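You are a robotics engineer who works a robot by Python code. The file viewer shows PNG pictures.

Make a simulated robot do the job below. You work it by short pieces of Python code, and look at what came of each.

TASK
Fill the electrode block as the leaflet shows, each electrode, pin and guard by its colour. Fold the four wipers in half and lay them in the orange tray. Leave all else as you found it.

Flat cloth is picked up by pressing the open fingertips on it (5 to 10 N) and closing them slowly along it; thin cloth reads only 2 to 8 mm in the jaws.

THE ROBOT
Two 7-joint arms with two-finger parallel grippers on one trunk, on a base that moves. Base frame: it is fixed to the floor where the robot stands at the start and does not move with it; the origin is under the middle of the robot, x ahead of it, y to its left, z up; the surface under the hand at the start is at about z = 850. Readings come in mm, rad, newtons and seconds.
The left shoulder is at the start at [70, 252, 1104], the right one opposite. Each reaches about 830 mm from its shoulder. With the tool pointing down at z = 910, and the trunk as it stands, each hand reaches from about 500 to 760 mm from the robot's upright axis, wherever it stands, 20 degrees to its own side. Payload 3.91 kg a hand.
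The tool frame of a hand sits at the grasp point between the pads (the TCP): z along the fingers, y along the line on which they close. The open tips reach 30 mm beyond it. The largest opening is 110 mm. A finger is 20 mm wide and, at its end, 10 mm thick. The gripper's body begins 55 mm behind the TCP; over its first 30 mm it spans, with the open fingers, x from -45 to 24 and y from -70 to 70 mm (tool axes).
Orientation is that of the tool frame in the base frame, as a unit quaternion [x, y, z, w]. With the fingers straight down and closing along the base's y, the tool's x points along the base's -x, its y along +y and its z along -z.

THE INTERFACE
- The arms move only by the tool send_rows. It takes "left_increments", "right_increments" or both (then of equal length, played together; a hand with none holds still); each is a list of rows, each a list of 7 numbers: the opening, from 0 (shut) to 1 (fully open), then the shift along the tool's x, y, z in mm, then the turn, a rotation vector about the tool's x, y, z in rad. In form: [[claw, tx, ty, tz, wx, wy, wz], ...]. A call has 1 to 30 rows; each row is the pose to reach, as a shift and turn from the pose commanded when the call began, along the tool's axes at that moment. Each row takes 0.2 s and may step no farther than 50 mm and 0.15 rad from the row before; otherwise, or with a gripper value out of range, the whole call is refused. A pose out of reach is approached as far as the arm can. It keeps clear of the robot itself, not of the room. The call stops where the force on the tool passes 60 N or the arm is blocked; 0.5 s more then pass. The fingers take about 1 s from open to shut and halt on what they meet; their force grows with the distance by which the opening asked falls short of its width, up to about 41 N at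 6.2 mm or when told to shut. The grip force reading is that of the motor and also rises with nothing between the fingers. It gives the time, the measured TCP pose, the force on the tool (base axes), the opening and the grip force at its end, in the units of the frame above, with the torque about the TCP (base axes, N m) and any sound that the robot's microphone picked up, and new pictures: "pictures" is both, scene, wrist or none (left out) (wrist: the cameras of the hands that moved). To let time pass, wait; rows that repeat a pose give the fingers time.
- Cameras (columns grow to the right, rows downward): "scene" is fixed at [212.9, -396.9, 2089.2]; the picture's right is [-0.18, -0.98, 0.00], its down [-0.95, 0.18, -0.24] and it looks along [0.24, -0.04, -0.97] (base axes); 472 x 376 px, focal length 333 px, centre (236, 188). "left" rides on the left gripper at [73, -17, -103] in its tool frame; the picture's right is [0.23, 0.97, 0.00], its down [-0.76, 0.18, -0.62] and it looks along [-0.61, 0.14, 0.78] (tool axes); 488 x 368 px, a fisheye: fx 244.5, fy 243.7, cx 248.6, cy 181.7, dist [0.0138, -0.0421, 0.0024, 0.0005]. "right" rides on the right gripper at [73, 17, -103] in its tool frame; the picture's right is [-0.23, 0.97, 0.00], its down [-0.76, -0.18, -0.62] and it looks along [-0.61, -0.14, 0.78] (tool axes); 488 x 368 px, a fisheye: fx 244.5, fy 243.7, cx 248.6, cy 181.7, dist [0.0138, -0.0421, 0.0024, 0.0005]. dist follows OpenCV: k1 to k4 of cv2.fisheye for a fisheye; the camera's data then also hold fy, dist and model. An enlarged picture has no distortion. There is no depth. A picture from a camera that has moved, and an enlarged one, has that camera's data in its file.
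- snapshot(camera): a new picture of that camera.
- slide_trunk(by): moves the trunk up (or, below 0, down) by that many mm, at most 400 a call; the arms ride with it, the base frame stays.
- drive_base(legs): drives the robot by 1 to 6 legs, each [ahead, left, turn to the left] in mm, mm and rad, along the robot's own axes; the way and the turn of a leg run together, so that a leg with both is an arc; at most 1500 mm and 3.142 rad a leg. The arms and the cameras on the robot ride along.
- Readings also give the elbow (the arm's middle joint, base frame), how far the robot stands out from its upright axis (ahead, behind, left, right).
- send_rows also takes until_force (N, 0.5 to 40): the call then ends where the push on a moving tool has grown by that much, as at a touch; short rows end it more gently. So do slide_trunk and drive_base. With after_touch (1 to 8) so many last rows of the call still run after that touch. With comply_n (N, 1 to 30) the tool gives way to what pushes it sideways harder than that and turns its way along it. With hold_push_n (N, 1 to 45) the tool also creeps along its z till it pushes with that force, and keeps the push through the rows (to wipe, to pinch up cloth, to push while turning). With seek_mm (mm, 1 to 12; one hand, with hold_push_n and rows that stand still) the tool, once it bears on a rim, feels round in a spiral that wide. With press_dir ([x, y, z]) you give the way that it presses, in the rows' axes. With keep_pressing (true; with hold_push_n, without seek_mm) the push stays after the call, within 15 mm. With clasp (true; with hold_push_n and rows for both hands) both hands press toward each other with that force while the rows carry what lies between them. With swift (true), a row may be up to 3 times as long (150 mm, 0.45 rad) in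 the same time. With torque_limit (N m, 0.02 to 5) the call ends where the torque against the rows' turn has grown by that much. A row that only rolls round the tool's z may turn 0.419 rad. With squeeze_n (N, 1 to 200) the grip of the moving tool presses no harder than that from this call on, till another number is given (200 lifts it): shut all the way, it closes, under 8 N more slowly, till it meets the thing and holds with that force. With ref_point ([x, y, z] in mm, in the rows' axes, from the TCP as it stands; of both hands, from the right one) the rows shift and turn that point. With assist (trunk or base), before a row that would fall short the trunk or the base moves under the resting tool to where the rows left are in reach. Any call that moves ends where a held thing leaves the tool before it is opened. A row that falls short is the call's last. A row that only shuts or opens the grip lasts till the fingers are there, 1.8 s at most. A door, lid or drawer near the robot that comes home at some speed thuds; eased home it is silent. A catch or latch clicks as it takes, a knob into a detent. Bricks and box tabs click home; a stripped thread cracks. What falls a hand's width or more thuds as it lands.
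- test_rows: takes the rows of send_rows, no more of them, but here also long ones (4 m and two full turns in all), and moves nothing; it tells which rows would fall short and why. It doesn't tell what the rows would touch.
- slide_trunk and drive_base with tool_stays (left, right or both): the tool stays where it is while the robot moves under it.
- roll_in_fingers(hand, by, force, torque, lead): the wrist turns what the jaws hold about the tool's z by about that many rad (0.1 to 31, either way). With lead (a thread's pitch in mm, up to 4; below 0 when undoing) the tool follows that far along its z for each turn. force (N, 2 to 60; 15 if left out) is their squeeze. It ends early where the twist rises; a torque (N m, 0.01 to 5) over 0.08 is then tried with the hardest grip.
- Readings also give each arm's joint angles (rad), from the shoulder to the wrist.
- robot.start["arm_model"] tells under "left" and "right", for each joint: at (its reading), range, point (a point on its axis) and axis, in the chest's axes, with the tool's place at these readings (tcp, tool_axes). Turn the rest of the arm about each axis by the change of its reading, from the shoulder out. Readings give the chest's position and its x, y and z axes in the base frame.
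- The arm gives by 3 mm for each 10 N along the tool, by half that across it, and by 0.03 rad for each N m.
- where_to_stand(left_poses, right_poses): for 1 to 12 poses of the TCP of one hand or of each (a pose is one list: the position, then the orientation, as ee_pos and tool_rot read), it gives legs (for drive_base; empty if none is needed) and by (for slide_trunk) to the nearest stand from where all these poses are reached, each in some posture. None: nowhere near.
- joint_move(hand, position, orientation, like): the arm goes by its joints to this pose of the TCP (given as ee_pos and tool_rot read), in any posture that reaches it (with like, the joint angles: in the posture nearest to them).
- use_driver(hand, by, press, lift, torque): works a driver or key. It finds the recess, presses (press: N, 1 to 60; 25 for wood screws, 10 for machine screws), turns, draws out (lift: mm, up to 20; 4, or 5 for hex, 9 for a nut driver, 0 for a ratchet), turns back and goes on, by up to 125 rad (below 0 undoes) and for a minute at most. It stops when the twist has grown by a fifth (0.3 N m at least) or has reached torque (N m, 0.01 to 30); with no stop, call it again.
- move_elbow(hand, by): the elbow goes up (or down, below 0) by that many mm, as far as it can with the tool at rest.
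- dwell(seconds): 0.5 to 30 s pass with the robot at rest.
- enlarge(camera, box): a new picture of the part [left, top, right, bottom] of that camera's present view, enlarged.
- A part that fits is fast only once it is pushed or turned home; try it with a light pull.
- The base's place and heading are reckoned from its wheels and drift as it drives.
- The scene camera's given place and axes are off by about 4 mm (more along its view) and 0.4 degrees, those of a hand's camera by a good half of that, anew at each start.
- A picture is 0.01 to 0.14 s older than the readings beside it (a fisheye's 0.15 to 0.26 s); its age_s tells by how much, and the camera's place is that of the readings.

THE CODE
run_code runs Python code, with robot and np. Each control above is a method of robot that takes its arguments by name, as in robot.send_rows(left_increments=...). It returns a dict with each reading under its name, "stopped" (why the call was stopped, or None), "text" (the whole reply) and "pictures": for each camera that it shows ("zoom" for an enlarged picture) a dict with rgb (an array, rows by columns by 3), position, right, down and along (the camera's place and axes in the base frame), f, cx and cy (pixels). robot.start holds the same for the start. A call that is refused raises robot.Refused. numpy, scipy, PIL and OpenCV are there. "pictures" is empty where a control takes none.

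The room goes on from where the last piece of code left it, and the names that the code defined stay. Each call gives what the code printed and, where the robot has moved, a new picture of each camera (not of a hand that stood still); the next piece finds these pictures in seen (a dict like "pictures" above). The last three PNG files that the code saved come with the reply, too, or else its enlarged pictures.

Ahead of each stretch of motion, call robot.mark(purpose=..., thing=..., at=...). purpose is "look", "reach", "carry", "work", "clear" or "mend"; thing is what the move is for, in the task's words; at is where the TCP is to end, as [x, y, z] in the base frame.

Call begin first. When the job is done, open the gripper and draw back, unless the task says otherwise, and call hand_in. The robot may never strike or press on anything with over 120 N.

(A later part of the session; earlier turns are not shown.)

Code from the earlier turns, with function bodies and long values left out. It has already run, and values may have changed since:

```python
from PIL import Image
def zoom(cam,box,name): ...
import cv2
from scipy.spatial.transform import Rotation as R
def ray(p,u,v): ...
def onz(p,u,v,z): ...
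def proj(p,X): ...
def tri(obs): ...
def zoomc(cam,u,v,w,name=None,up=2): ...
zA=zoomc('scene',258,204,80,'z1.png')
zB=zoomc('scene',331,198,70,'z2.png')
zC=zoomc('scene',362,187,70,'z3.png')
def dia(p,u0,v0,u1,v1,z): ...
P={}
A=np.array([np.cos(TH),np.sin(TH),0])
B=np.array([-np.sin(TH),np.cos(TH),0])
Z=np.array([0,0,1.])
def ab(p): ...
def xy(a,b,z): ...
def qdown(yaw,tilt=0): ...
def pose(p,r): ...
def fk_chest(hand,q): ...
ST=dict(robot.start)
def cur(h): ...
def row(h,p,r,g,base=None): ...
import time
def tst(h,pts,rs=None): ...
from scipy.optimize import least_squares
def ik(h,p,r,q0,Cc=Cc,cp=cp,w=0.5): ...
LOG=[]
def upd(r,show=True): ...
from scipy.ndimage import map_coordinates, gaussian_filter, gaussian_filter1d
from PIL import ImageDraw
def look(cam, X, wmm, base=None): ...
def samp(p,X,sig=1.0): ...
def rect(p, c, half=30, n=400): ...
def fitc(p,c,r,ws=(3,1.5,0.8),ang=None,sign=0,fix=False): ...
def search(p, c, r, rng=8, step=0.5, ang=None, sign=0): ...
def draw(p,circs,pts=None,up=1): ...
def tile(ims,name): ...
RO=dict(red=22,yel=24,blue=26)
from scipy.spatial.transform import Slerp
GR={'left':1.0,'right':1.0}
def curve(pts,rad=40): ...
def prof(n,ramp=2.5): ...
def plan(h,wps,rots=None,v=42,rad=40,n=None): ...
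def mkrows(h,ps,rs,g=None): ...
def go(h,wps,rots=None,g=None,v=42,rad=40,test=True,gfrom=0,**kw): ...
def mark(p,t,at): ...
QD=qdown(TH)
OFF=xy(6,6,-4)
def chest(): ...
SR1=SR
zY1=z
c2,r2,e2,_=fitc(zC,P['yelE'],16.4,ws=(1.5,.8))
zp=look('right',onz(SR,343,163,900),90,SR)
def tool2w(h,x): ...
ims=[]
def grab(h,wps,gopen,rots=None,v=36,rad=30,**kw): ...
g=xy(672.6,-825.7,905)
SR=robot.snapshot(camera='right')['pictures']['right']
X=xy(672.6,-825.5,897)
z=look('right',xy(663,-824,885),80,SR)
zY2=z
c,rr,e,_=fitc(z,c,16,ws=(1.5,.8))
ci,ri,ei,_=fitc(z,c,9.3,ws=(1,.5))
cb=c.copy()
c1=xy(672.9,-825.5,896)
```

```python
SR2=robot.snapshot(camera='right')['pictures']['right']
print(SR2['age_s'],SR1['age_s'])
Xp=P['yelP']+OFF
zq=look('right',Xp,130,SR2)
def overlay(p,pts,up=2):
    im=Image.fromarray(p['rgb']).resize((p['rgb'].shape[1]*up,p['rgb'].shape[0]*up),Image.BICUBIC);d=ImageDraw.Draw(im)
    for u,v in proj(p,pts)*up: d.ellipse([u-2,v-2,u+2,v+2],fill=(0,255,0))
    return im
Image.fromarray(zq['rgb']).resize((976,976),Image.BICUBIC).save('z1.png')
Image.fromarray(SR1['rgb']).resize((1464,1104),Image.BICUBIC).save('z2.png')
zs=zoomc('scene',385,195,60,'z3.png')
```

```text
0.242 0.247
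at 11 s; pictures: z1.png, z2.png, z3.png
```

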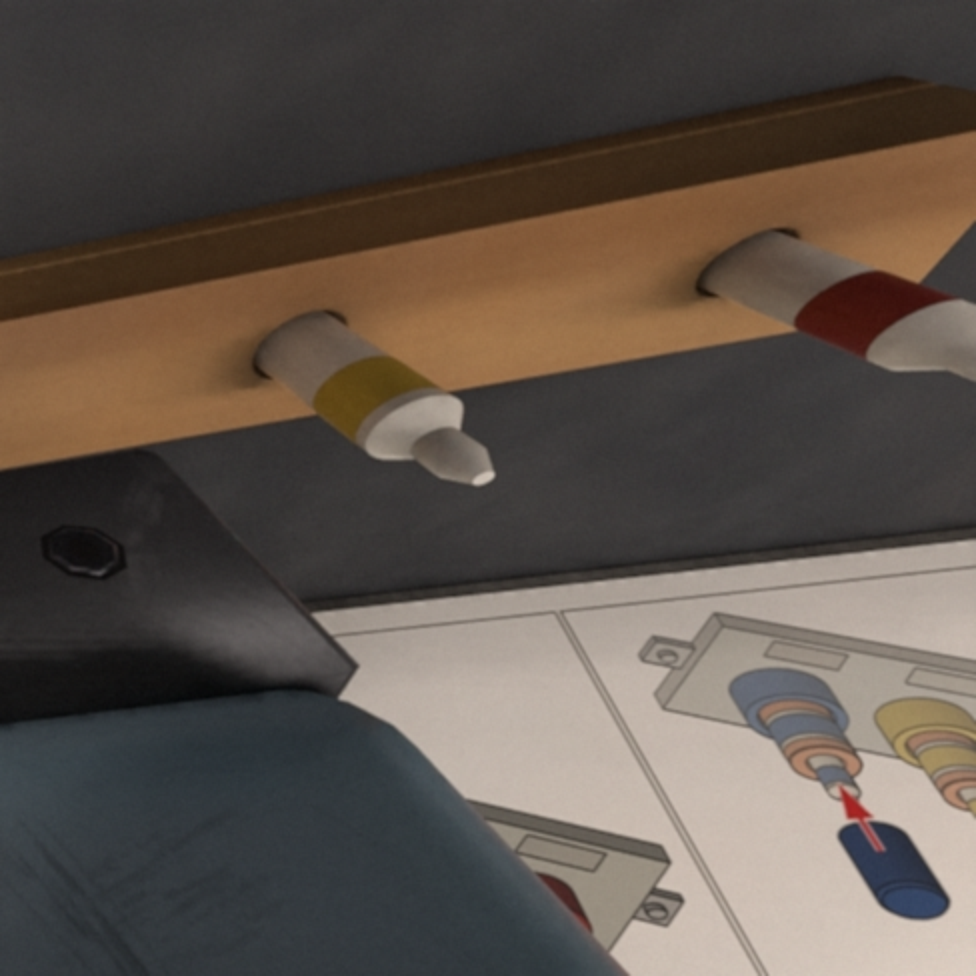

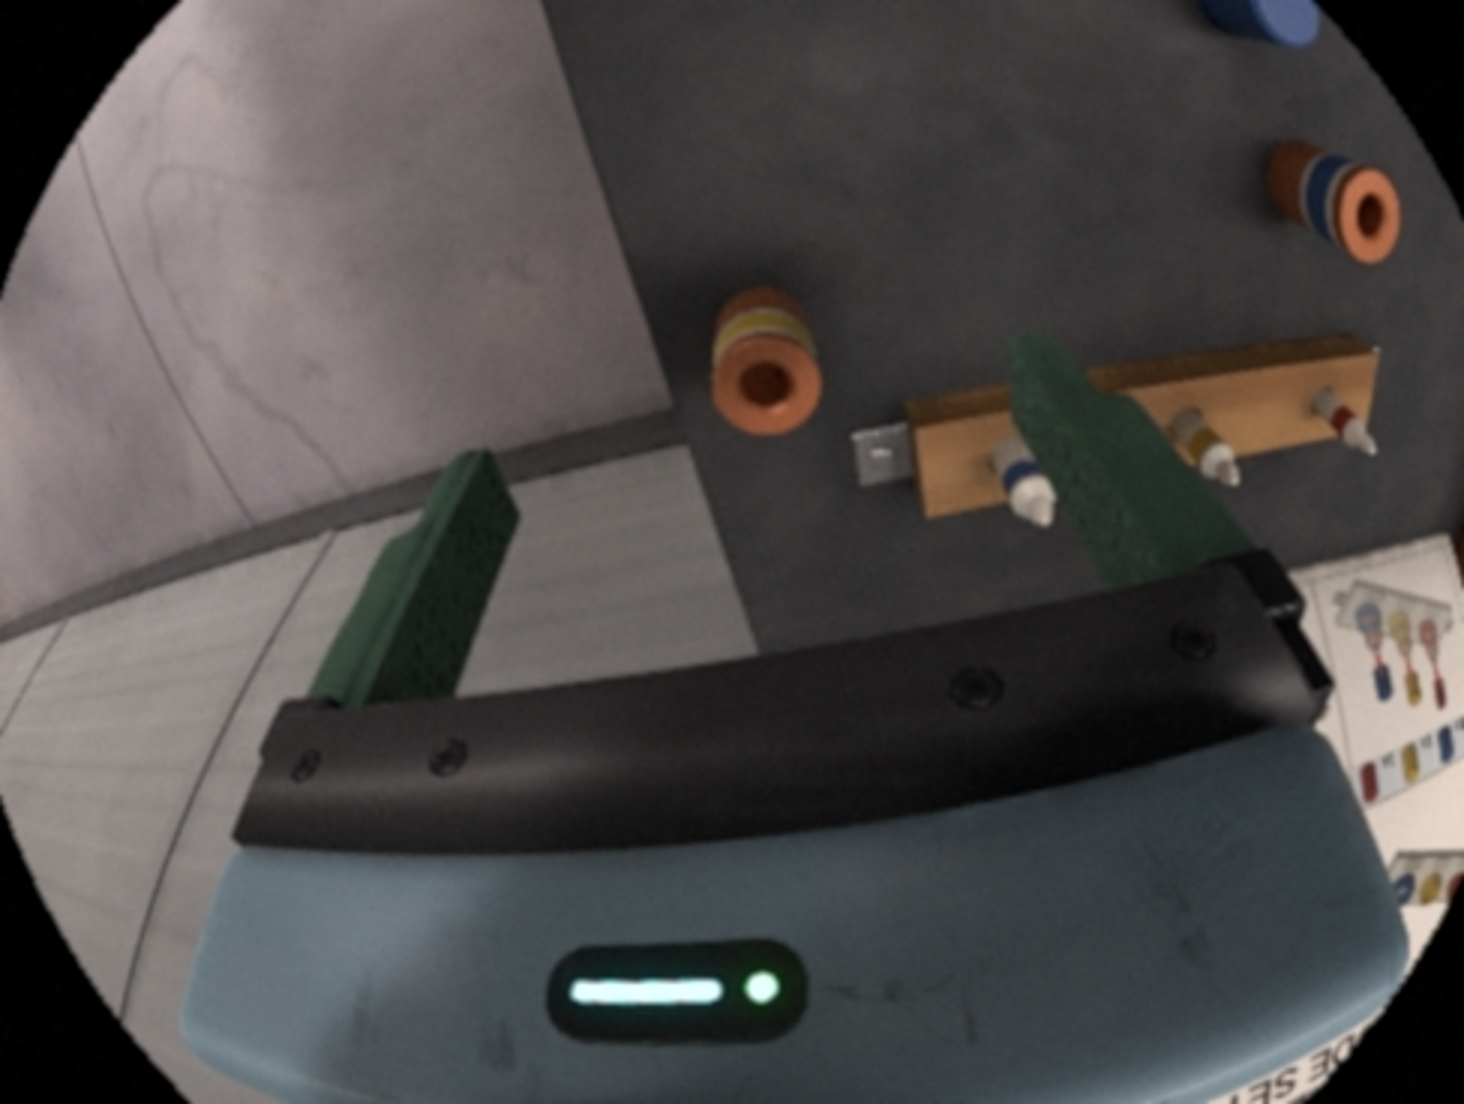

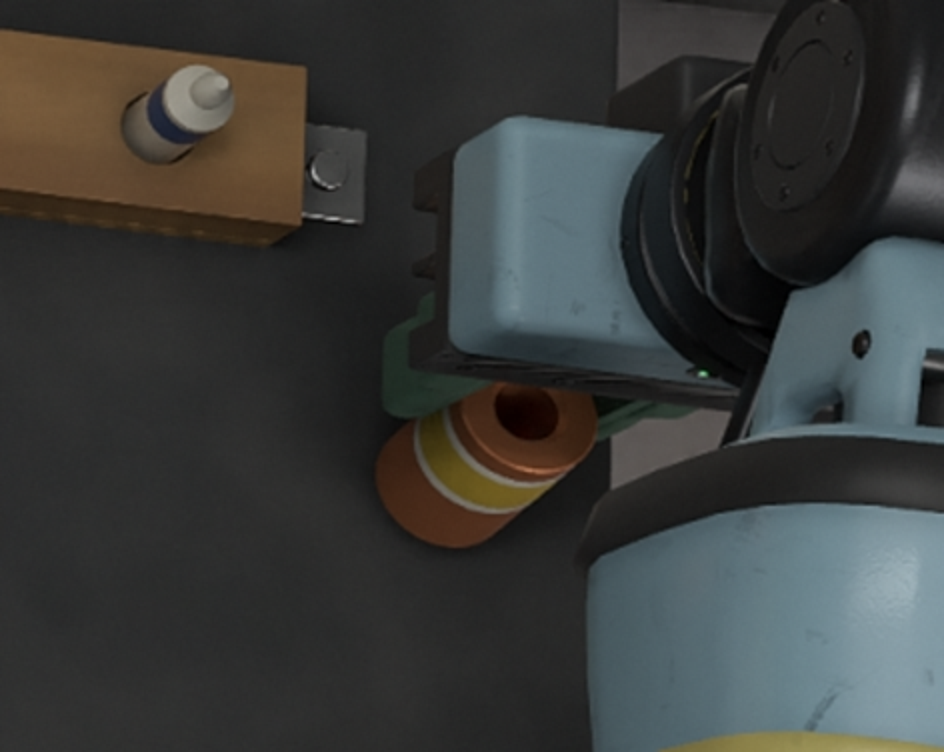

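```python
X,res=tri([(SR1,1232.5/3,480/3),(zq,242,239.5)]);print('yel pin tip',ab(X),res,'scene',ab(onz(zC,289/2,197/2,X[2]+3)))
print('E top now scene',ab(onz(zs,263,206,900)),'foot',ab(onz(zs,447/2,478/2,852)),'foot before',ab(onz(zC,769/2,525/2,852)))
print('E top now wrist',ab(onz(zY2,507/2,586/2,898)))
print('screw', ab(onz(SR1,882/3,455/3,853)),ab(onz(zC,660/2,306/2,856)))
for l in LOG[-2:]: print(l[:60])
print(plan('right',[g+Z*50,g],QD,36,30)[0].shape)
```

```text
yel pin tip [ 727.2 -671.   911.1] [np.float64(1.4070677029974938), np.float64(1.4070677029974838)] scene [ 725.4 -676.1  914.1]
E top now scene [ 659.4 -830.   900. ] foot [ 654.  -832.3  852. ] foot before [ 667.6 -834.3  852. ]
E top now wrist [ 661.9 -822.5  898. ]
screw [ 731.7 -791.8  853. ] [ 726.6 -800.3  856. ]
time: 9.0
left_ee_pos: [599.3, -16.2, 1005.1]
left_tool_rot:
time: 11.3
left_ee_pos: [598.7, -15.5, 1005.0]
left_tool_rot
(2, 3)
at 11 s; pictures: none, as the robot has not moved
```

```python
mark('mend','yellow electrode',cur('right')[0])
GR['right']=48/110
upd(robot.send_rows(right_increments=[[36/110,0,0,0,0,0,0],[48/110,0,0,0,0,0,0],[48/110,0,0,0,0,0,0]]))
SR=robot.snapshot(camera='right')['pictures']['right']
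z=look('right',xy(660,-824,885),80,SR);zY3=z
c=search(z,xy(660,-824,897),16,8);c,rr,e,_=fitc(z,c,16,ws=(1.5,.8));print(ab(c),rr,e)
ci,ri,ei,_=fitc(z,c,9.3,ws=(1,.5));print(ab(ci),ri,ei)
draw(z,[(c,rr),(c-Z*46,16),(ci,ri)],up=2).save('z1.png');print(ST['right_tool_rot'])
```

```text
t=13.1 stop=None
  l ab=[ 574.9  168.9 1005.2] F=[0.1 0.1 0.1] gap=110.0 gf=0.0
  r ab=[ 672.9 -823.3  907.4] F=[-0.1  0.1 -0.2] gap=48.3 gf=0.0 right joints allow a turn about the tool's z of: [2.967, -2.793]
[ 653.6 -822.4  897. ] 15.82523357835298 0.06001355349793455
[ 653.9 -822.4  897. ] 8.926804723503288 0.004172187481564116
[0.154, 0.988, 0.003, 0.004]
at 13 s; pictures: scene, right, z1.png
```

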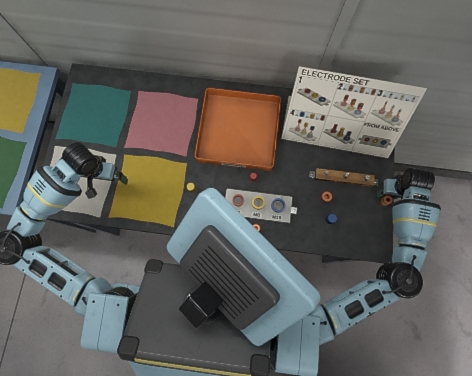

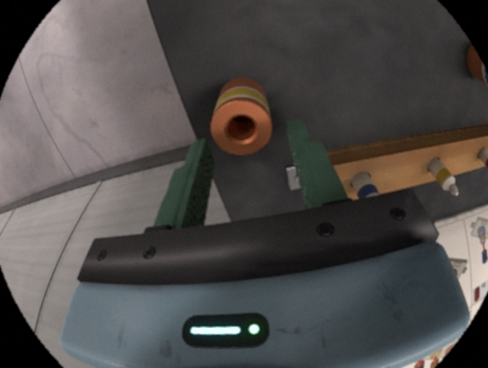

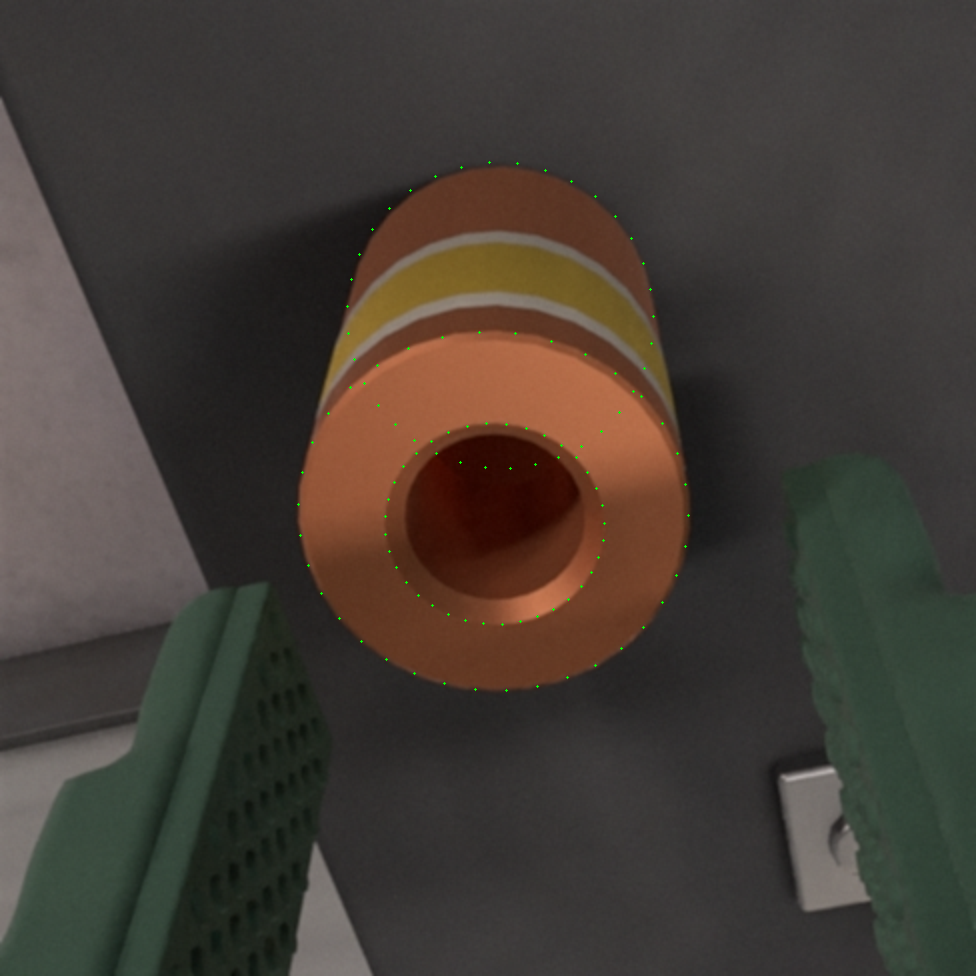

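```python
print('tab corner 1',ab(onz(zY1,405,358,852)),'2',ab(onz(zY3,779/2,775/2,852)))
print('tab corner far 1',ab(onz(zY1,(1833-976)/2,921/2,852)),'2',ab(onz(zY3,804/2,908/2,852)))
X,res=tri([(zY1,405,358),(zY3,779/2,775/2)]);print(ab(X),res)
zs=zoomc('scene',385,195,60)
X=P['yelE']-A*16
c=search(zs,X,16,6);c,rr,e,_=fitc(zs,c,16,ws=(1.5,.8));print('scene now',ab(c),rr,e)
draw(zs,[(c,rr)],up=2).save('z1.png')
c,rr,e,_=fitc(zY1,xy(672.9,-825.5,896),9,ws=(1,.5));print('first, bore mouth',ab(c),rr,e)
```

```text
tab corner 1 [ 719.7 -802.   852. ] 2 [ 717.5 -801.4  852. ]
tab corner far 1 [ 744.5 -800.7  852. ] 2 [ 740.8 -800.9  852. ]
[ 728.2 -801.2  837.8] [np.float64(0.33587142642033907), np.float64(0.33587142642074225)]
scene now [ 650.2 -829.5  900. ] 15.924577417382654 0.0880858544821222
first, bore mouth [ 673.2 -825.5  896. ] 9.050342068277955 0.016282435229372894
at 13 s; pictures: z1.png
```

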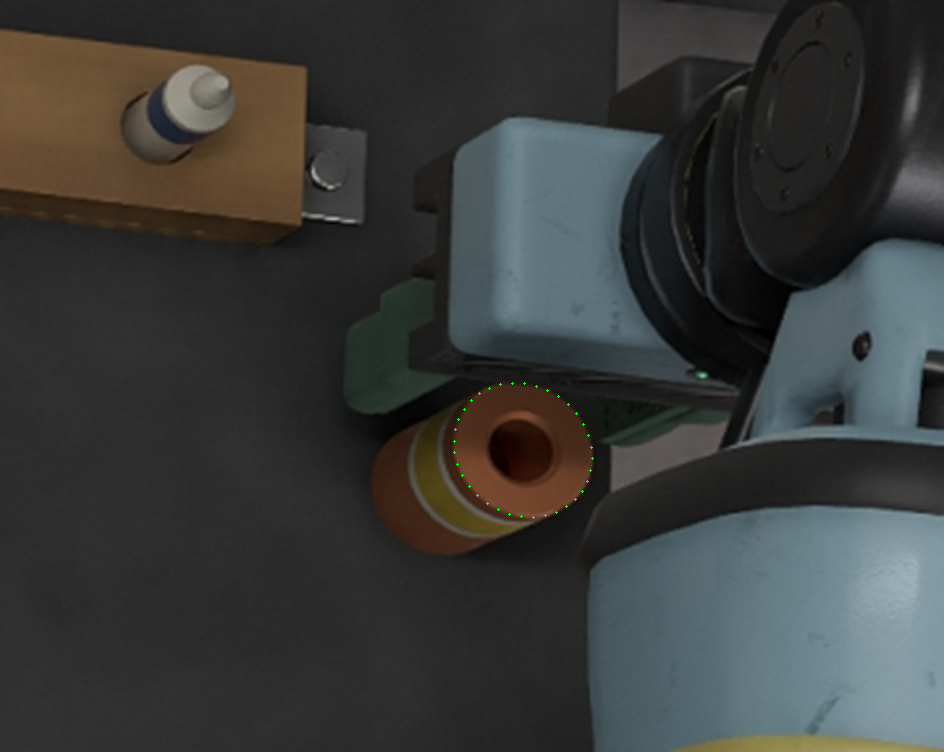

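```python
g=xy(654.2,-822.9,904)
mark('mend','yellow electrode',g)
go('right',[g],QD,v=12)
def intool(h,X):
    p,r=cur(h);return r.inv().apply(X-p)
def meas(X,r,rin=None,cam='right',rng=6,wmm=None,name=None,ang=None,quiet=False,rtrue=None):
    S=robot.snapshot(camera=cam)['pictures'][cam]
    z=look(cam,X,wmm or 2*r+34,S)
    c=search(z,X,r,rng,ang=ang);c,rr,e,_=fitc(z,c,r,ws=(1.2,.7),ang=ang);cs=[(c,rr)]
    s='c=%s r=%.2f e=%.2f tool=%s'%(np.round(ab(c),2).tolist(),rr,e,np.round(intool(cam,c),2).tolist())
    if rin:
        ci,ri,ei,_=fitc(z,c,rin,ws=(.8,.5));cs.append((ci,ri));s+=' | inner c=%s r=%.2f e=%.2f'%(np.round(ab(ci),2).tolist(),ri,ei)
    if not quiet:print(s)
    im=draw(z,cs)
    if name: im.save(name)
    return dict(c=c,r=rr,e=e,im=im,z=z,cs=cs)
m=meas(xy(654,-822.5,896),16,9,name='z1.png');print(ST['right_tool_rot'])
```

```text
t=13.8 stop=None
  l ab=[ 574.8  169.  1005.1] F=[0.1 0.1 0.1] gap=110.0 gf=0.0
  r ab=[ 653.8 -824.3  902. ] F=[ 0.  -0.3 -0.1] gap=48.3 gf=0.1 right joints allow a turn about the tool's z of: [2.967, -2.967]
c=[650.32, -822.07, 896.0] r=15.93 e=0.04 tool=[3.43, 2.32, 5.99] | inner c=[650.69, -822.11, 896.0] r=8.96 e=0.03
[0.155, 0.988, -0.005, -0.003]
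at 14 s; pictures: scene, right, z1.png
```

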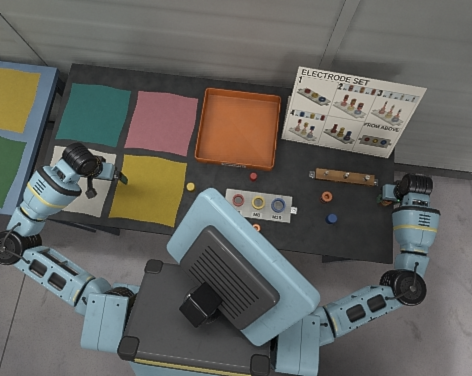

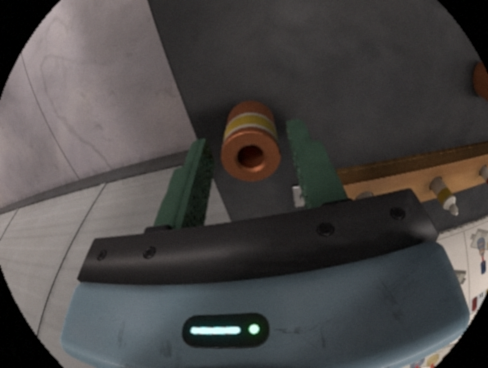

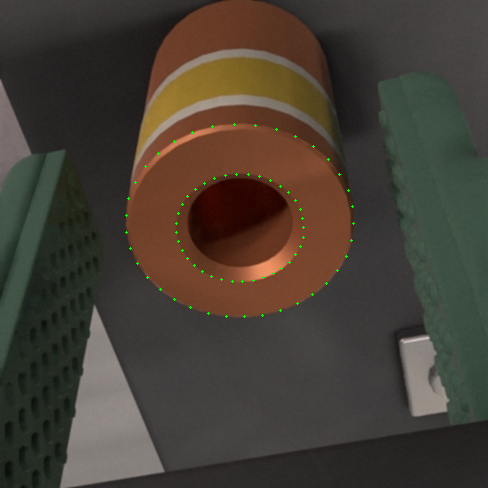

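```python
time.sleep(0.5)
r=robot.snapshot(camera='right');print({k:v for k,v in r.items() if k!='pictures'})
m=meas(xy(652,-822.5,896),16,9,name='z1.png')
print(ab(m['z']['position']),ab(tool2w('right',[73,17,-103])))
```

```text
{'stopped': None, 'text': 'taken', 'taken': ''}
c=[650.3, -822.08, 896.0] r=15.93 e=0.05 tool=[3.44, 2.31, 5.99] | inner c=[650.66, -822.1, 896.0] r=8.97 e=0.01
[ 581.  -806.1 1005.5] [ 581.2 -806.3 1005.1]
at 14 s; pictures: z1.png
```

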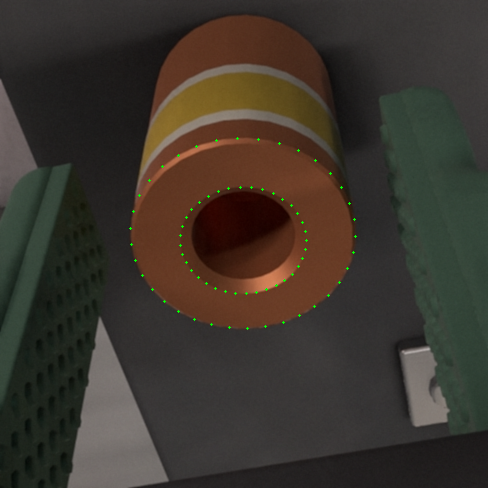

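```python
zY4=m['z']
print('tab 1',ab(onz(zY1,405,358,852)),'2',ab(onz(zY3,779/2,775/2,852)),'3',ab(onz(zY4,399,348,852)))
for z in(zY1,zY3,zY4): print(np.round(ab(z['position']),1).tolist(),np.round(z['along'],4).tolist(),np.round(z['right'],4).tolist(),z['f'],z['cx'],z['cy'])
print(LOG[-2]);print(LOG[-1])
zs2=zoomc('scene',385,195,60)
tile([Image.fromarray(zs['rgb']).resize((944,752)),Image.fromarray(zs2['rgb']).resize((944,752))],'z1.png')
```

```text
tab 1 [ 719.7 -802.   852. ] 2 [ 717.5 -801.4  852. ] 3 [ 712.5 -801.4  852. ]
[576.7, -809.1, 1093.4] [0.5328, -0.3239, -0.7819] [0.5182, 0.8552, -0.0011] 1415.9 198.1 579.2
[599.0, -806.9, 1010.6] [0.5417, -0.3166, -0.7786] [0.5131, 0.8583, 0.0081] 761.8 269.8 429.1
[581.0, -806.1, 1005.5] [0.5296, -0.3275, -0.7824] [0.5135, 0.858, -0.0116] 914.9 234.0 329.1
time: 13.1
left_ee_pos: [599.0, -16.2, 1005.2]
left_tool_rot: [0.156, 0.988, 0.0, -0.001]
left_ft_force: [0.1, 0.1, 0.1]
left_mean force: [0.14, 0.13, 0.13]
left_torque: [-0.03, 0.01, 0.0]
left_finger_gap: 110.0
left_grasp_force: 0.0
left_joint angles: [2.21, 1.257, -1.445, 1.866, 1.682, -1.794, 0.621]
left_elbow: [398.2, 206.1, 1124.1]
right_ee_pos: [386.9, -990.4, 907.4]
right_tool_rot: [0.154, 0.988, 0.003, 0.004]
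right_ft_force: [-0.1, 0.1, -0.2]
right_mean force: [-0.1, 0.04, 0.07]
right_torque: [-0.01, -0.01, 0.0]
right_finger_gap: 48.3
right_grasp_force: 0.0
right_joint angles: [1.997, 1.096, -1.44, 1.03, 1.517, -1.587, -0.068]
right_elbow: [110.9, -850.0, 1092.1]
right joints allow a turn about the tool's z of: [2.967, -2.793]
trunk travel left (down, up): [-369.0, 146.0]
robot x, y, heading: [35.7, -268.2, -0.313]
stands out: [600.0, 300.0, 630.0, 640.0]
chest position: [87.3, -281.4, 1114.1]
chest axes: [[0.8292, -0.2656, -0.4918], [0.305, 0.9523, 0.0], [0.4684, -0.15, 0.8707]]
time: 13.8
left_ee_pos: [598.9, -16.1, 1005.1]
left_tool_rot: [0.156, 0.988, 0.0, -0.001]
left_ft_force: [0.1, 0.1, 0.1]
left_torque: [-0.01, 0.02, 0.0]
left_finger_gap: 110.0
left_grasp_force: 0.0
left_joint angles: [2.21, 1.257, -1.445, 1.866, 1.682, -1.794, 0.621]
left_elbow: [398.2, 206.1, 1124.1]
right_ee_pos: [368.4, -985.5, 902.0]
right_tool_rot: [0.155, 0.988, -0.005, -0.003]
right_ft_force: [0.0, -0.3, -0.1]
right_torque: [0.04, 0.0, 0.0]
right_finger_gap: 48.3
right_grasp_force: 0.1
right_joint angles: [1.976, 1.161, -1.44, 1.14, 1.508, -1.583, -0.024]
right_elbow: [89.0, -854.9, 1090.9]
right joints allow a turn about the tool's z of: [2.967, -2.967]
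trunk travel left (down, up): [-369.0, 146.0]
robot x, y, heading: [35.7, -268.2, -0.313]
stands out: [580.0, 300.0, 630.0, 640.0]
chest position: [87.1, -281.3, 1114.1]
chest axes: [[0.8293, -0.2656, -0.4917], [0.305, 0.9524, 0.0], [0.4683, -0.1499, 0.8708]]
at 14 s; pictures: z1.png
```

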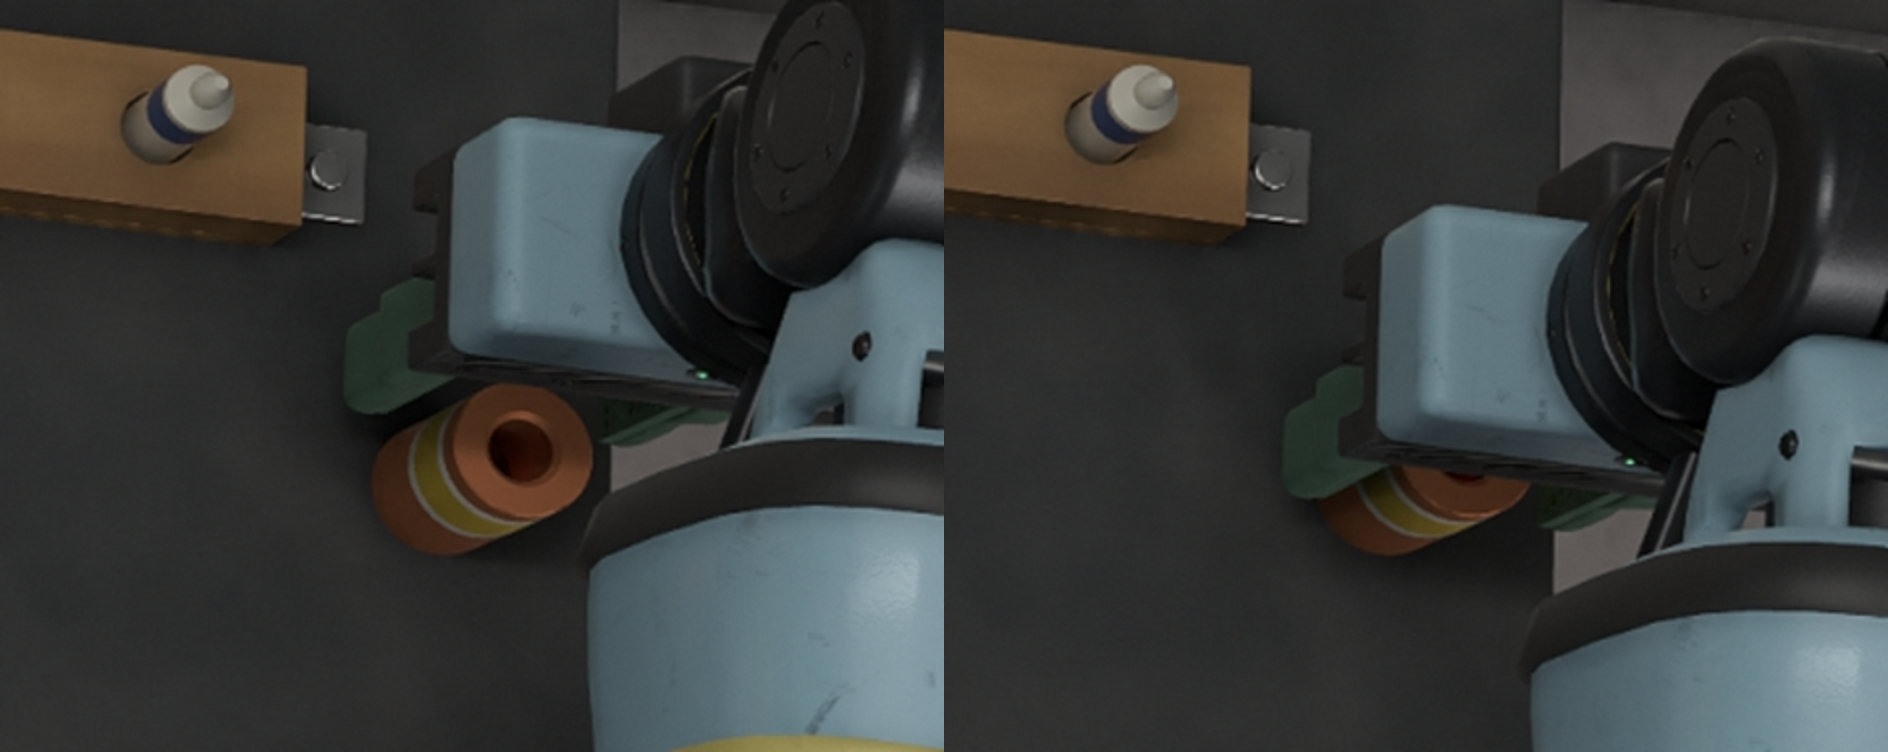

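```python
S3=SR;S4=robot.snapshot(camera='right')['pictures']['right']
def rays(p,uv):
    K=np.array([[p['f'],0,p['cx']],[0,p['fy'],p['cy']],[0,0,1.]])
    q=cv2.fisheye.undistortPoints(np.array(uv,float)[None],K,np.array(p['dist'],float))[0]
    d=q[:,:1]*p['right']+q[:,1:]*p['down']+p['along'];return d/np.linalg.norm(d,axis=1)[:,None]
def gray(p):
    g=p['rgb'].astype(float).mean(2);return gaussian_filter(g,1.2)-gaussian_filter(g,8)
g3,g4=gray(S3),gray(S4)
def region(u0,v0,u1,v1,z):
    uu,vv=np.meshgrid(np.arange(u0,u1,2),np.arange(v0,v1,2));uv=np.stack([uu.ravel(),vv.ravel()],1)
    d=rays(S3,uv+.5);X=S3['position']+d*((z-S3['position'][2])/d[:,2])[:,None]
    return X,g3[uv[:,1],uv[:,0]]
regs=[region(30,60,140,185,0),region(290,20,440,105,848),region(175,15,290,60,848),region(345,150,410,165,868)]
X=np.concatenate([r[0] for r in regs]);I=np.concatenate([r[1] for r in regs])
def moved(p,x):
    q=dict(p);r=R.from_rotvec((A*x[3]+B*x[4]+Z*x[5])/100);q['position']=p['position']+xy(*x[:3])
    for k in('right','down','along'):q[k]=r.apply(p[k])
    return q
def f(x):
    uv=proj(moved(S4,x),X);return map_coordinates(g4,[uv[:,1]-.5,uv[:,0]-.5],order=1)-I
for x0 in(np.zeros(6),np.array([2,0,0,0,-1,0.])):
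    s=least_squares(f,x0,loss='soft_l1',diff_step=None,x_scale=1,jac=lambda x:np.stack([(f(x+e*.1)-f(x-e*.1))/.2 for e in np.eye(6)],1));print(np.round(s.x,2).tolist(),s.cost,np.sum(f(np.zeros(6))**2)/2)
Rt=lambda p:R.from_matrix(np.stack([p['right'],p['down'],p['along']],1))
print('told rot',np.round(100*ab((Rt(S4)*Rt(S3).inv()).as_rotvec()),2).tolist(),ab(S4['position']-S3['position']))
```

```text
[3.77, -0.86, 0.46, 0.34, -0.06, 0.13] 2633.6144100854935 45552.02855407094
[3.84, -0.77, 0.4, 0.33, -0.06, 0.13] 2633.5886037635105 45552.02855407094
told rot [-1.78, 1.03, -0.05] [-17.9   0.8  -5.1]
at 14 s; pictures: none, as the robot has not moved
```

```python
upd(robot.dwell(seconds=0.5))
m=meas(xy(654,-822.5,896),16,9,name='z1.png');print(ST['right_tool_rot'])
```

```text
t=14.3 stop=None
  l ab=[ 574.9  168.9 1005.1] F=[0.1 0.1 0.2] gap=110.0 gf=0.0
  r ab=[ 654.  -824.3  901.9] F=[ 0.1  0.1 -0.2] gap=48.3 gf=0.2
c=[654.26, -822.43, 896.0] r=16.01 e=0.05 tool=[-0.33, 1.88, 5.88] | inner c=[654.65, -822.5, 896.0] r=8.99 e=0.04
[0.155, 0.988, -0.004, -0.003]
at 14 s; pictures: scene, z1.png
```

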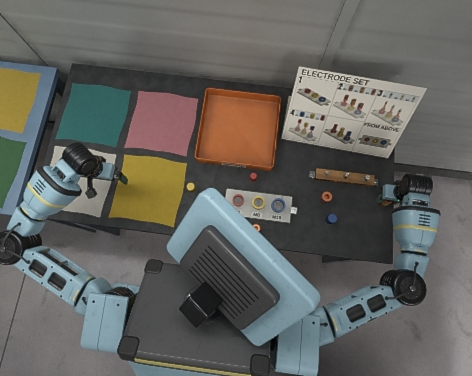

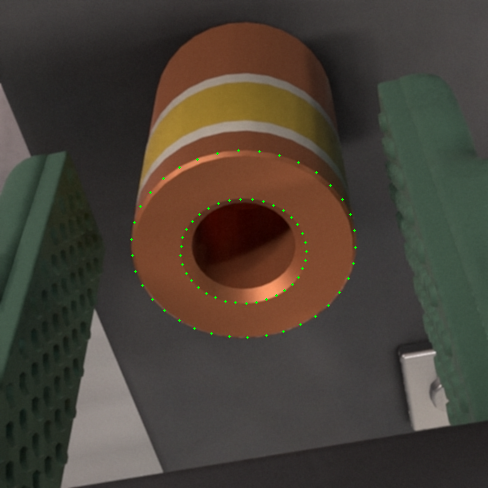

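```python
CMD={h:cur(h) for h in('left','right')}
def blend(h,kp=0.5,kr=0.35,show=True):
    p,r=CMD[h];pt,rt=cur(h);dr=(rt*r.inv()).as_rotvec()
    if show:print('  %s told-cmd'%h[0],ab(pt-p),'rot mrad',ab(dr)*1000,'tilt vs down',ab((rt*QD.inv()).as_rotvec())*1000)
    CMD[h]=(p+kp*(pt-p),R.from_rotvec(kr*dr)*r)
def plan(h,wps,rots=None,v=42,rad=40,n=None):
    p0,r0=CMD[h];out,s,sk=curve([p0]+list(wps),rad)
    if rots is None: rots=r0
    if isinstance(rots,R): sl=Slerp([0,s[-1]],R.concatenate([r0,rots]))
    else: sl=Slerp(sk,R.concatenate([r0]+list(rots)))
    for m in ([n] if n else range(1,200)):
        u=np.minimum(prof(m)*s[-1],s[-1]);ps=np.stack([np.interp(u,s,out[:,i]) for i in range(3)],1);rs=sl(u)
        dp=np.diff(np.r_[0,u]).max();ra=R.concatenate([r0,rs]);dr=(ra[:-1].inv()*ra[1:]).magnitude().max()
        if dp<=v and dr<=0.14: break
    return ps,rs
def send(seq,test=True,show=True,kp=0.5,**kw):
    # seq: {hand:[(p,r,g),...]}
    inc={h+'_increments':[row(h,p,r,g,CMD[h]) for p,r,g in s] for h,s in seq.items()}
    if test:
        t=robot.test_rows(**inc)['text'];assert 'every row' in t,t
    r=upd(robot.send_rows(**inc,**kw),show)
    for h,s in seq.items():
        GR[h]=s[-1][2];CMD[h]=(np.array(s[-1][0]),s[-1][1])
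        if r['stopped'] or 'hold_push_n' in kw: CMD[h]=(cur(h)[0],CMD[h][1] if (CMD[h][1]*cur(h)[1].inv()).magnitude()<0.03 else cur(h)[1])
        blend(h,kp=kp,show=show)
    return r
def seqof(h,wps,rots=None,g=None,v=42,rad=40,hold=0,gfrom=0,n=None):
    ps,rs=plan(h,wps,rots,v,rad,n)
    s=[(ps[i],rs[i],GR[h] if (g is None or i<gfrom) else g) for i in range(len(ps))]
    return s+[s[-1]]*hold
def go(h,wps,rots=None,g=None,v=42,rad=40,hold=0,gfrom=0,**kw):
    return send({h:seqof(h,wps,rots,g,v,rad,hold,gfrom)},**kw)
g=xy(654.6,-822.9,903)
mark('mend','yellow electrode',g)
s=seqof('right',[g],QD,hold=1);s.append((g,QD,0.0))
send({'right':s},squeeze_n=7)
m=meas(xy(654,-822.5,896),16,9,name='z1.png')
```

```text
t=16.9 stop=None
  l ab=[ 574.9  168.9 1005.1] F=[0.  0.1 0.2] gap=110.0 gf=0.1
  r ab=[ 655.  -823.   903.1] F=[-0.1  0.2 -0.1] gap=30.9 gf=8.3 right joints allow a turn about the tool's z of: [2.967, -2.967]
  r told-cmd [ 0.4 -0.1  0.1] rot mrad [-0.6  4.  -4.7] tilt vs down [-0.6  4.  -4.7]
c=[654.21, -822.62, 896.0] r=15.99 e=0.11 tool=[0.79, 0.35, 7.1] | inner c=[654.55, -822.76, 896.0] r=9.00 e=0.04
at 17 s; pictures: scene, right, z1.png
```

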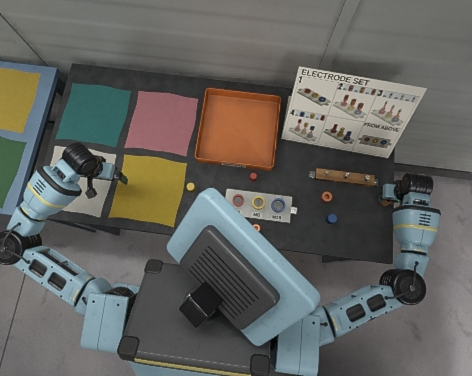

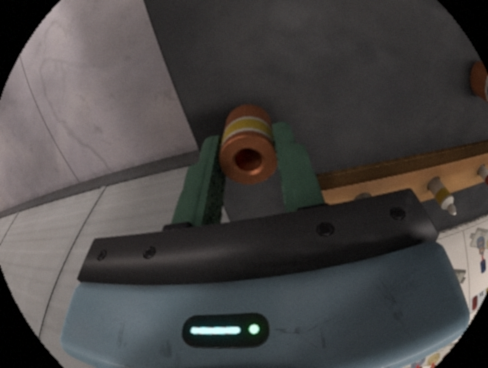

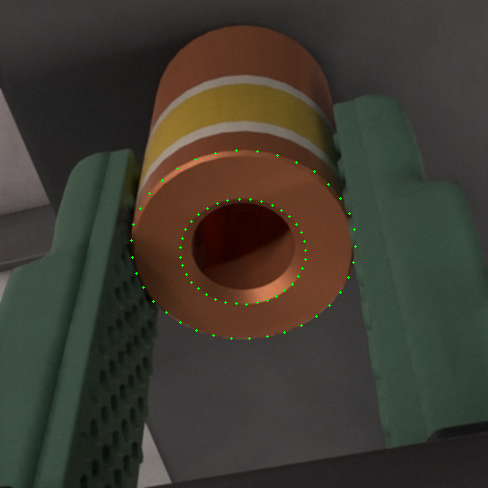

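```python
HELD=intool('right',m['cs'][1][0]);print(HELD)
S=dict(red=xy(588,-281,876),yel=xy(588.3,-356,876),blue=xy(588.6,-431,876))
p=CMD['right'][0]
t=S['yel']+Z*74
mark('carry','yellow electrode',S['yel']+Z*38)
s=[(p,QD,0.0)]+seqof('right',[np.r_[p[:2],990],np.r_[t[:2],990],t],QD,rad=45,hold=2)
send({'right':s},squeeze_n=30)
SR=robot.snapshot(camera='right')['pictures']['right']
m=meas(tool2w('right',HELD),16,9,rng=3)
ims=[m['im']]
for k in S:
    mm=meas(S[k],RO[k],ang=np.arange(90,271,3) if k=='yel' else None);ims.append(mm['im'])
tile(ims,'z1.png')
```

```text
[0.4 0.2 7.1]
t=20.8 stop=None
  l ab=[ 575.   168.9 1005.1] F=[ 0.   0.  -0.1] gap=110.0 gf=0.1
  r ab=[ 589.  -355.8  950.6] F=[-0.2  0.1 -2.9] gap=30.8 gf=24.2 right joints allow a turn about the tool's z of: [1.571, -4.189]
  r told-cmd [0.7 0.2 0.6] rot mrad [ 1.4  4.3 -0.4] tilt vs down [ 1.4  4.3 -0.4]
c=[588.55, -355.46, 943.5] r=15.72 e=0.09 tool=[0.39, 0.36, 7.1] | inner c=[588.9, -355.57, 943.5] r=8.70 e=0.10
c=[581.69, -278.35, 876.0] r=22.15 e=0.05 tool=[6.99, 77.37, 74.74]
c=[582.33, -353.96, 876.0] r=24.03 e=0.05 tool=[6.33, 1.77, 74.63]
c=[583.03, -429.02, 876.0] r=25.93 e=0.03 tool=[5.6, -73.29, 74.53]
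at 21 s; pictures: scene, right, z1.png
```

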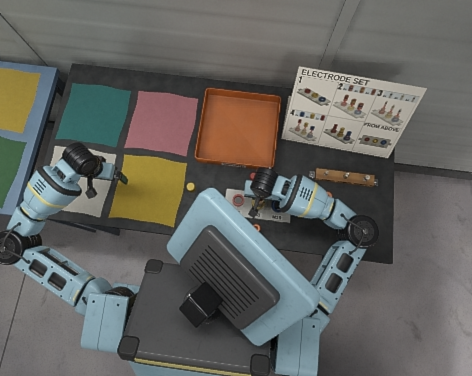

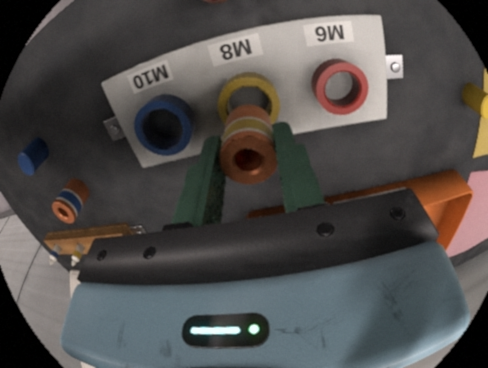

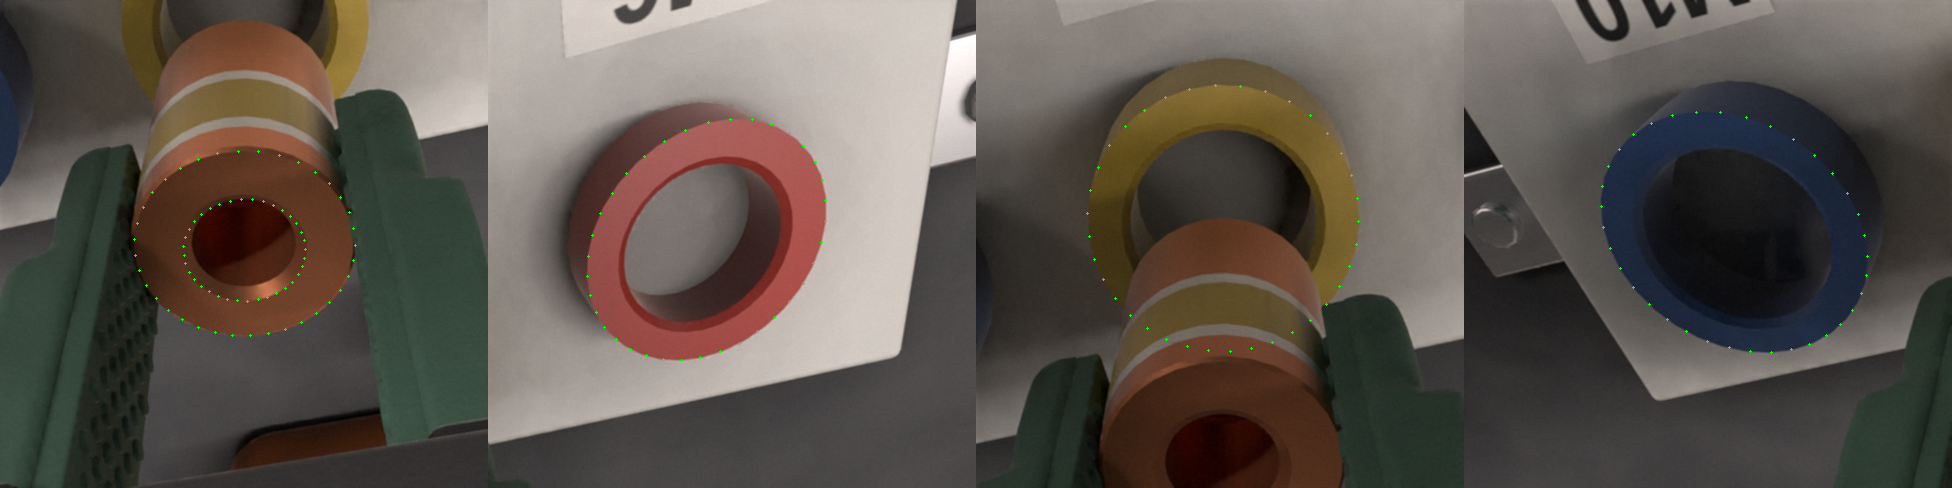

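```python
ARC=np.arange(115,246,2)
def arcfit(z,c,r,ws=(2.0,1.0,.6)):
    return fitc(z,c,r,ws=ws,ang=ARC,fix=True)
for zz in(849,850,851,852):
    c,_,e,_=arcfit(zY3,xy(654.4,-822.5,zz),16);print(zz,np.round(ab(c),2).tolist(),round(e,3))
zb=look('right',tool2w('right',[8,0,40]),70)
ims=[]
for L in(44,45,46):
    c,_,e,_=arcfit(zb,tool2w('right',HELD+[1,0,L]),16);print(L,np.round(intool('right',c),2).tolist(),np.round(ab(c),2).tolist(),round(e,3))
draw(zb,[(c,16)],up=2).save('z1.png')
```

```text
849 [654.57, -822.56, 849.0] 0.045
850 [654.34, -822.46, 850.0] 0.004
851 [654.12, -822.36, 851.0] 0.007
852 [653.89, -822.28, 852.0] 0.044
44 [1.12, 0.57, 51.1] [587.63, -355.19, 899.51] 0.044
45 [0.79, 0.47, 52.1] [587.96, -355.29, 898.51] 0.007
46 [0.44, 0.37, 53.1] [588.31, -355.38, 897.51] 0.005
at 21 s; pictures: z1.png
```

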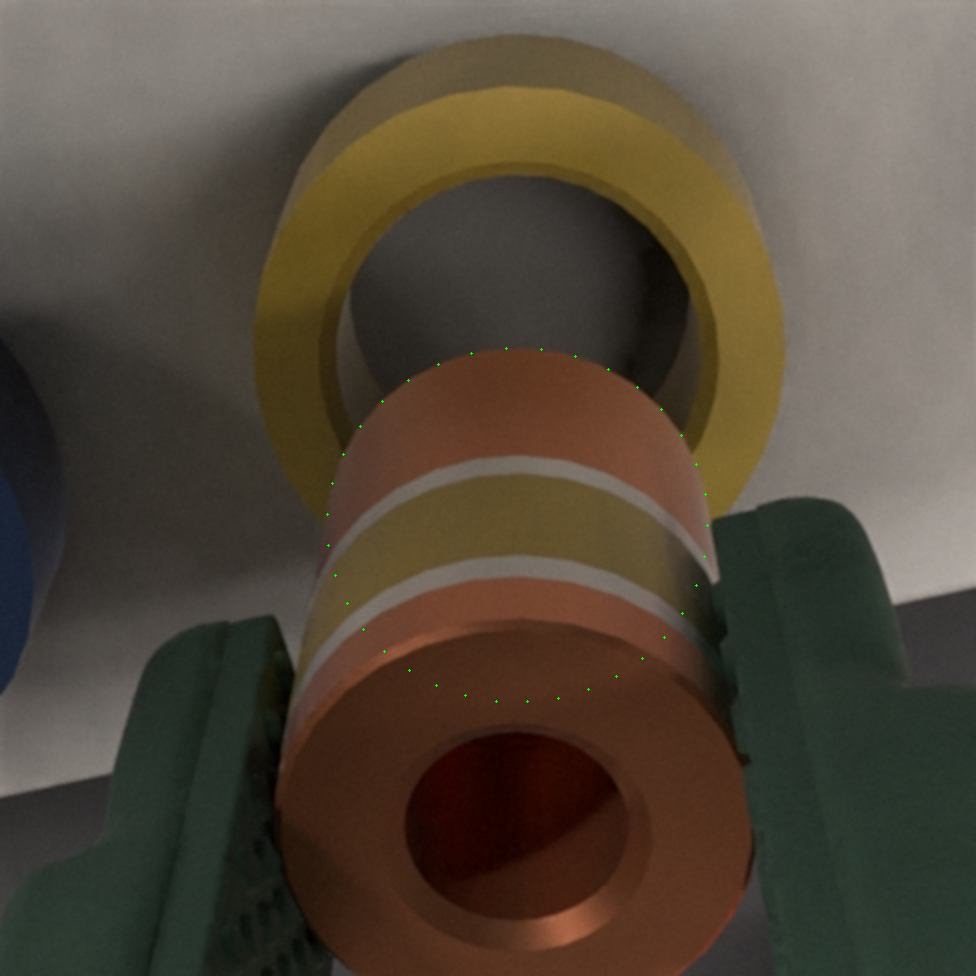

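```python
def lower(h,d,gap,depth,force=8,**kw):
    # d: sideways correction; gap: free drop; depth: further guarded way
    p,r=CMD[h];pt=cur(h)[0];p1=p+np.r_[d[:2],0]
    s=seqof(h,[p1-Z*gap*0.45,p1-Z*gap],r,v=9,rad=8)
    n=int(np.ceil(depth/4.5));s+=[(p1-Z*(gap+depth*(i+1)/n),r,GR[h]) for i in range(n)]
    return send({h:s},until_force=force,**kw)
d=xy(582.1-588.3,-353.9+355.4,0)
r=lower('right',d,15,26)
print(r['text'])
```

```text
t=23.5 stop=stopped in row 8 (right hand): the force on the tool changed by as much as was asked; the commanded pose now lies on the row's line, as far along as the tool got
  l ab=[ 574.9  168.9 1005. ] F=[ 0.1  0.  -0.1] gap=110.0 gf=0.1
  r ab=[ 583.3 -355.1  913.7] F=[ 0.2  0.  -2.3] gap=30.8 gf=24.0 right joints allow a turn about the tool's z of: [1.571, -4.189] stopped in row 8 (right hand): the force on the tool changed by as much as was asked; the commanded pose now lies on the row's line, as far along as the tool got
  r told-cmd [0. 0. 0.] rot mrad [ 0.9  2.8 -0.3] tilt vs down [ 1.4  4.3 -0.4]
time: 23.5
left_ee_pos: [599.0, -16.2, 1005.0]
left_tool_rot: [0.156, 0.988, 0.0, -0.001]
left_ft_force: [0.1, 0.0, -0.1]
left_torque: [0.0, 0.02, 0.0]
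left_finger_gap: 110.0
left_grasp_force: 0.1
left_joint angles: [2.21, 1.257, -1.445, 1.866, 1.682, -1.794, 0.621]
left_elbow: [398.2, 206.1, 1124.1]
right_ee_pos: [445.7, -517.3, 913.7]
right_tool_rot: [0.156, 0.988, 0.001, -0.002]
right_ft_force: [0.2, 0.0, -2.3]
right_torque: [-0.01, 0.0, 0.0]
right_finger_gap: 30.8
right_grasp_force: 24.0
right_joint angles: [2.004, 0.571, -1.473, 1.909, 1.529, -1.642, 1.339]
right_elbow: [261.0, -764.0, 1083.1]
right joints allow a turn about the tool's z of: [1.571, -4.189]
trunk travel left (down, up): [-369.0, 146.0]
robot x, y, heading: [35.7, -268.2, -0.313]
stands out: [510.0, 300.0, 630.0, 470.0]
chest position: [87.3, -281.4, 1114.1]
chest axes: [[0.8292, -0.2655, -0.4919], [0.305, 0.9524, 0.0], [0.4684, -0.15, 0.8707]]
stopped in row 8 (right hand): the force on the tool changed by as much as was asked; the commanded pose now lies on the row's line, as far along as the tool got
at 24 s; pictures: scene, right
```

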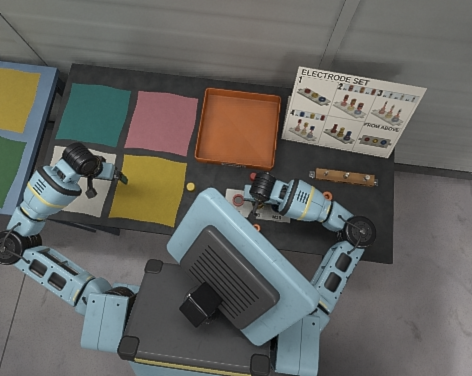

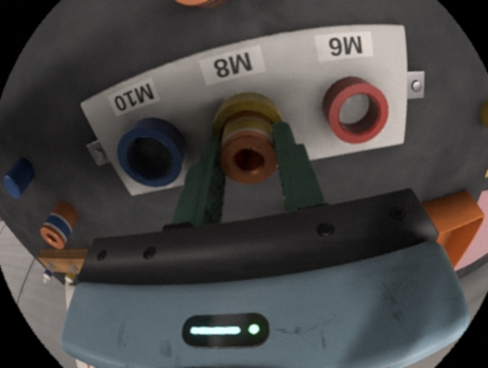

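```python
def press(h,f,n=5,**kw):
    p,r=CMD[h]
    return send({h:[(p,r,GR[h])]*n},hold_push_n=f,test=False,**kw)
mark('work','yellow electrode',cur('right')[0]-Z*1)
r=press('right',20)
m=meas(tool2w('right',HELD),16,9,rng=3,wmm=80);m['im'].resize((976,976)).save('z1.png')
print(r['text'])
```

```text
t=24.7 stop=None
  l ab=[ 574.4  169.  1005. ] F=[0. 0. 0.] gap=110.0 gf=0.2
  r ab=[ 583.2 -355.2  913.5] F=[ 0.8 -2.6 16.2] gap=30.8 gf=23.8 right joints allow a turn about the tool's z of: [1.571, -4.189]
  r told-cmd [0. 0. 0.] rot mrad [ 3.2 -1.8 -0.2] tilt vs down [ 4.   0.6 -0.4]
c=[583.01, -354.6, 906.4] r=15.90 e=0.12 tool=[0.17, 0.55, 7.1] | inner c=[583.65, -354.76, 906.4] r=8.71 e=0.11
time: 24.7
left_ee_pos: [598.5, -15.9, 1005.0]
left_tool_rot: [0.156, 0.988, 0.0, -0.001]
left_ft_force: [0.0, 0.0, 0.0]
left_mean force: [0.09, -0.01, -0.07]
left_torque: [0.01, 0.01, -0.01]
left_finger_gap: 110.0
left_grasp_force: 0.2
left_joint angles: [2.21, 1.257, -1.445, 1.866, 1.682, -1.794, 0.621]
left_elbow: [398.2, 206.1, 1124.1]
right_ee_pos: [445.6, -517.4, 913.5]
right_tool_rot: [0.156, 0.988, 0.002, 0.0]
right_ft_force: [0.8, -2.6, 16.2]
right_mean force: [0.28, -2.14, 13.14]
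right_torque: [0.03, 0.12, 0.03]
right_finger_gap: 30.8
right_grasp_force: 23.8
right_joint angles: [2.0, 0.572, -1.471, 1.909, 1.524, -1.641, 1.337]
right_elbow: [260.8, -764.0, 1082.0]
right joints allow a turn about the tool's z of: [1.571, -4.189]
trunk travel left (down, up): [-369.0, 146.0]
robot x, y, heading: [35.7, -268.2, -0.313]
stands out: [510.0, 300.0, 630.0, 470.0]
chest position: [86.5, -281.1, 1113.9]
chest axes: [[0.8296, -0.2657, -0.4911], [0.305, 0.9523, 0.0], [0.4677, -0.1498, 0.8711]]
at 25 s; pictures: scene, z1.png
```

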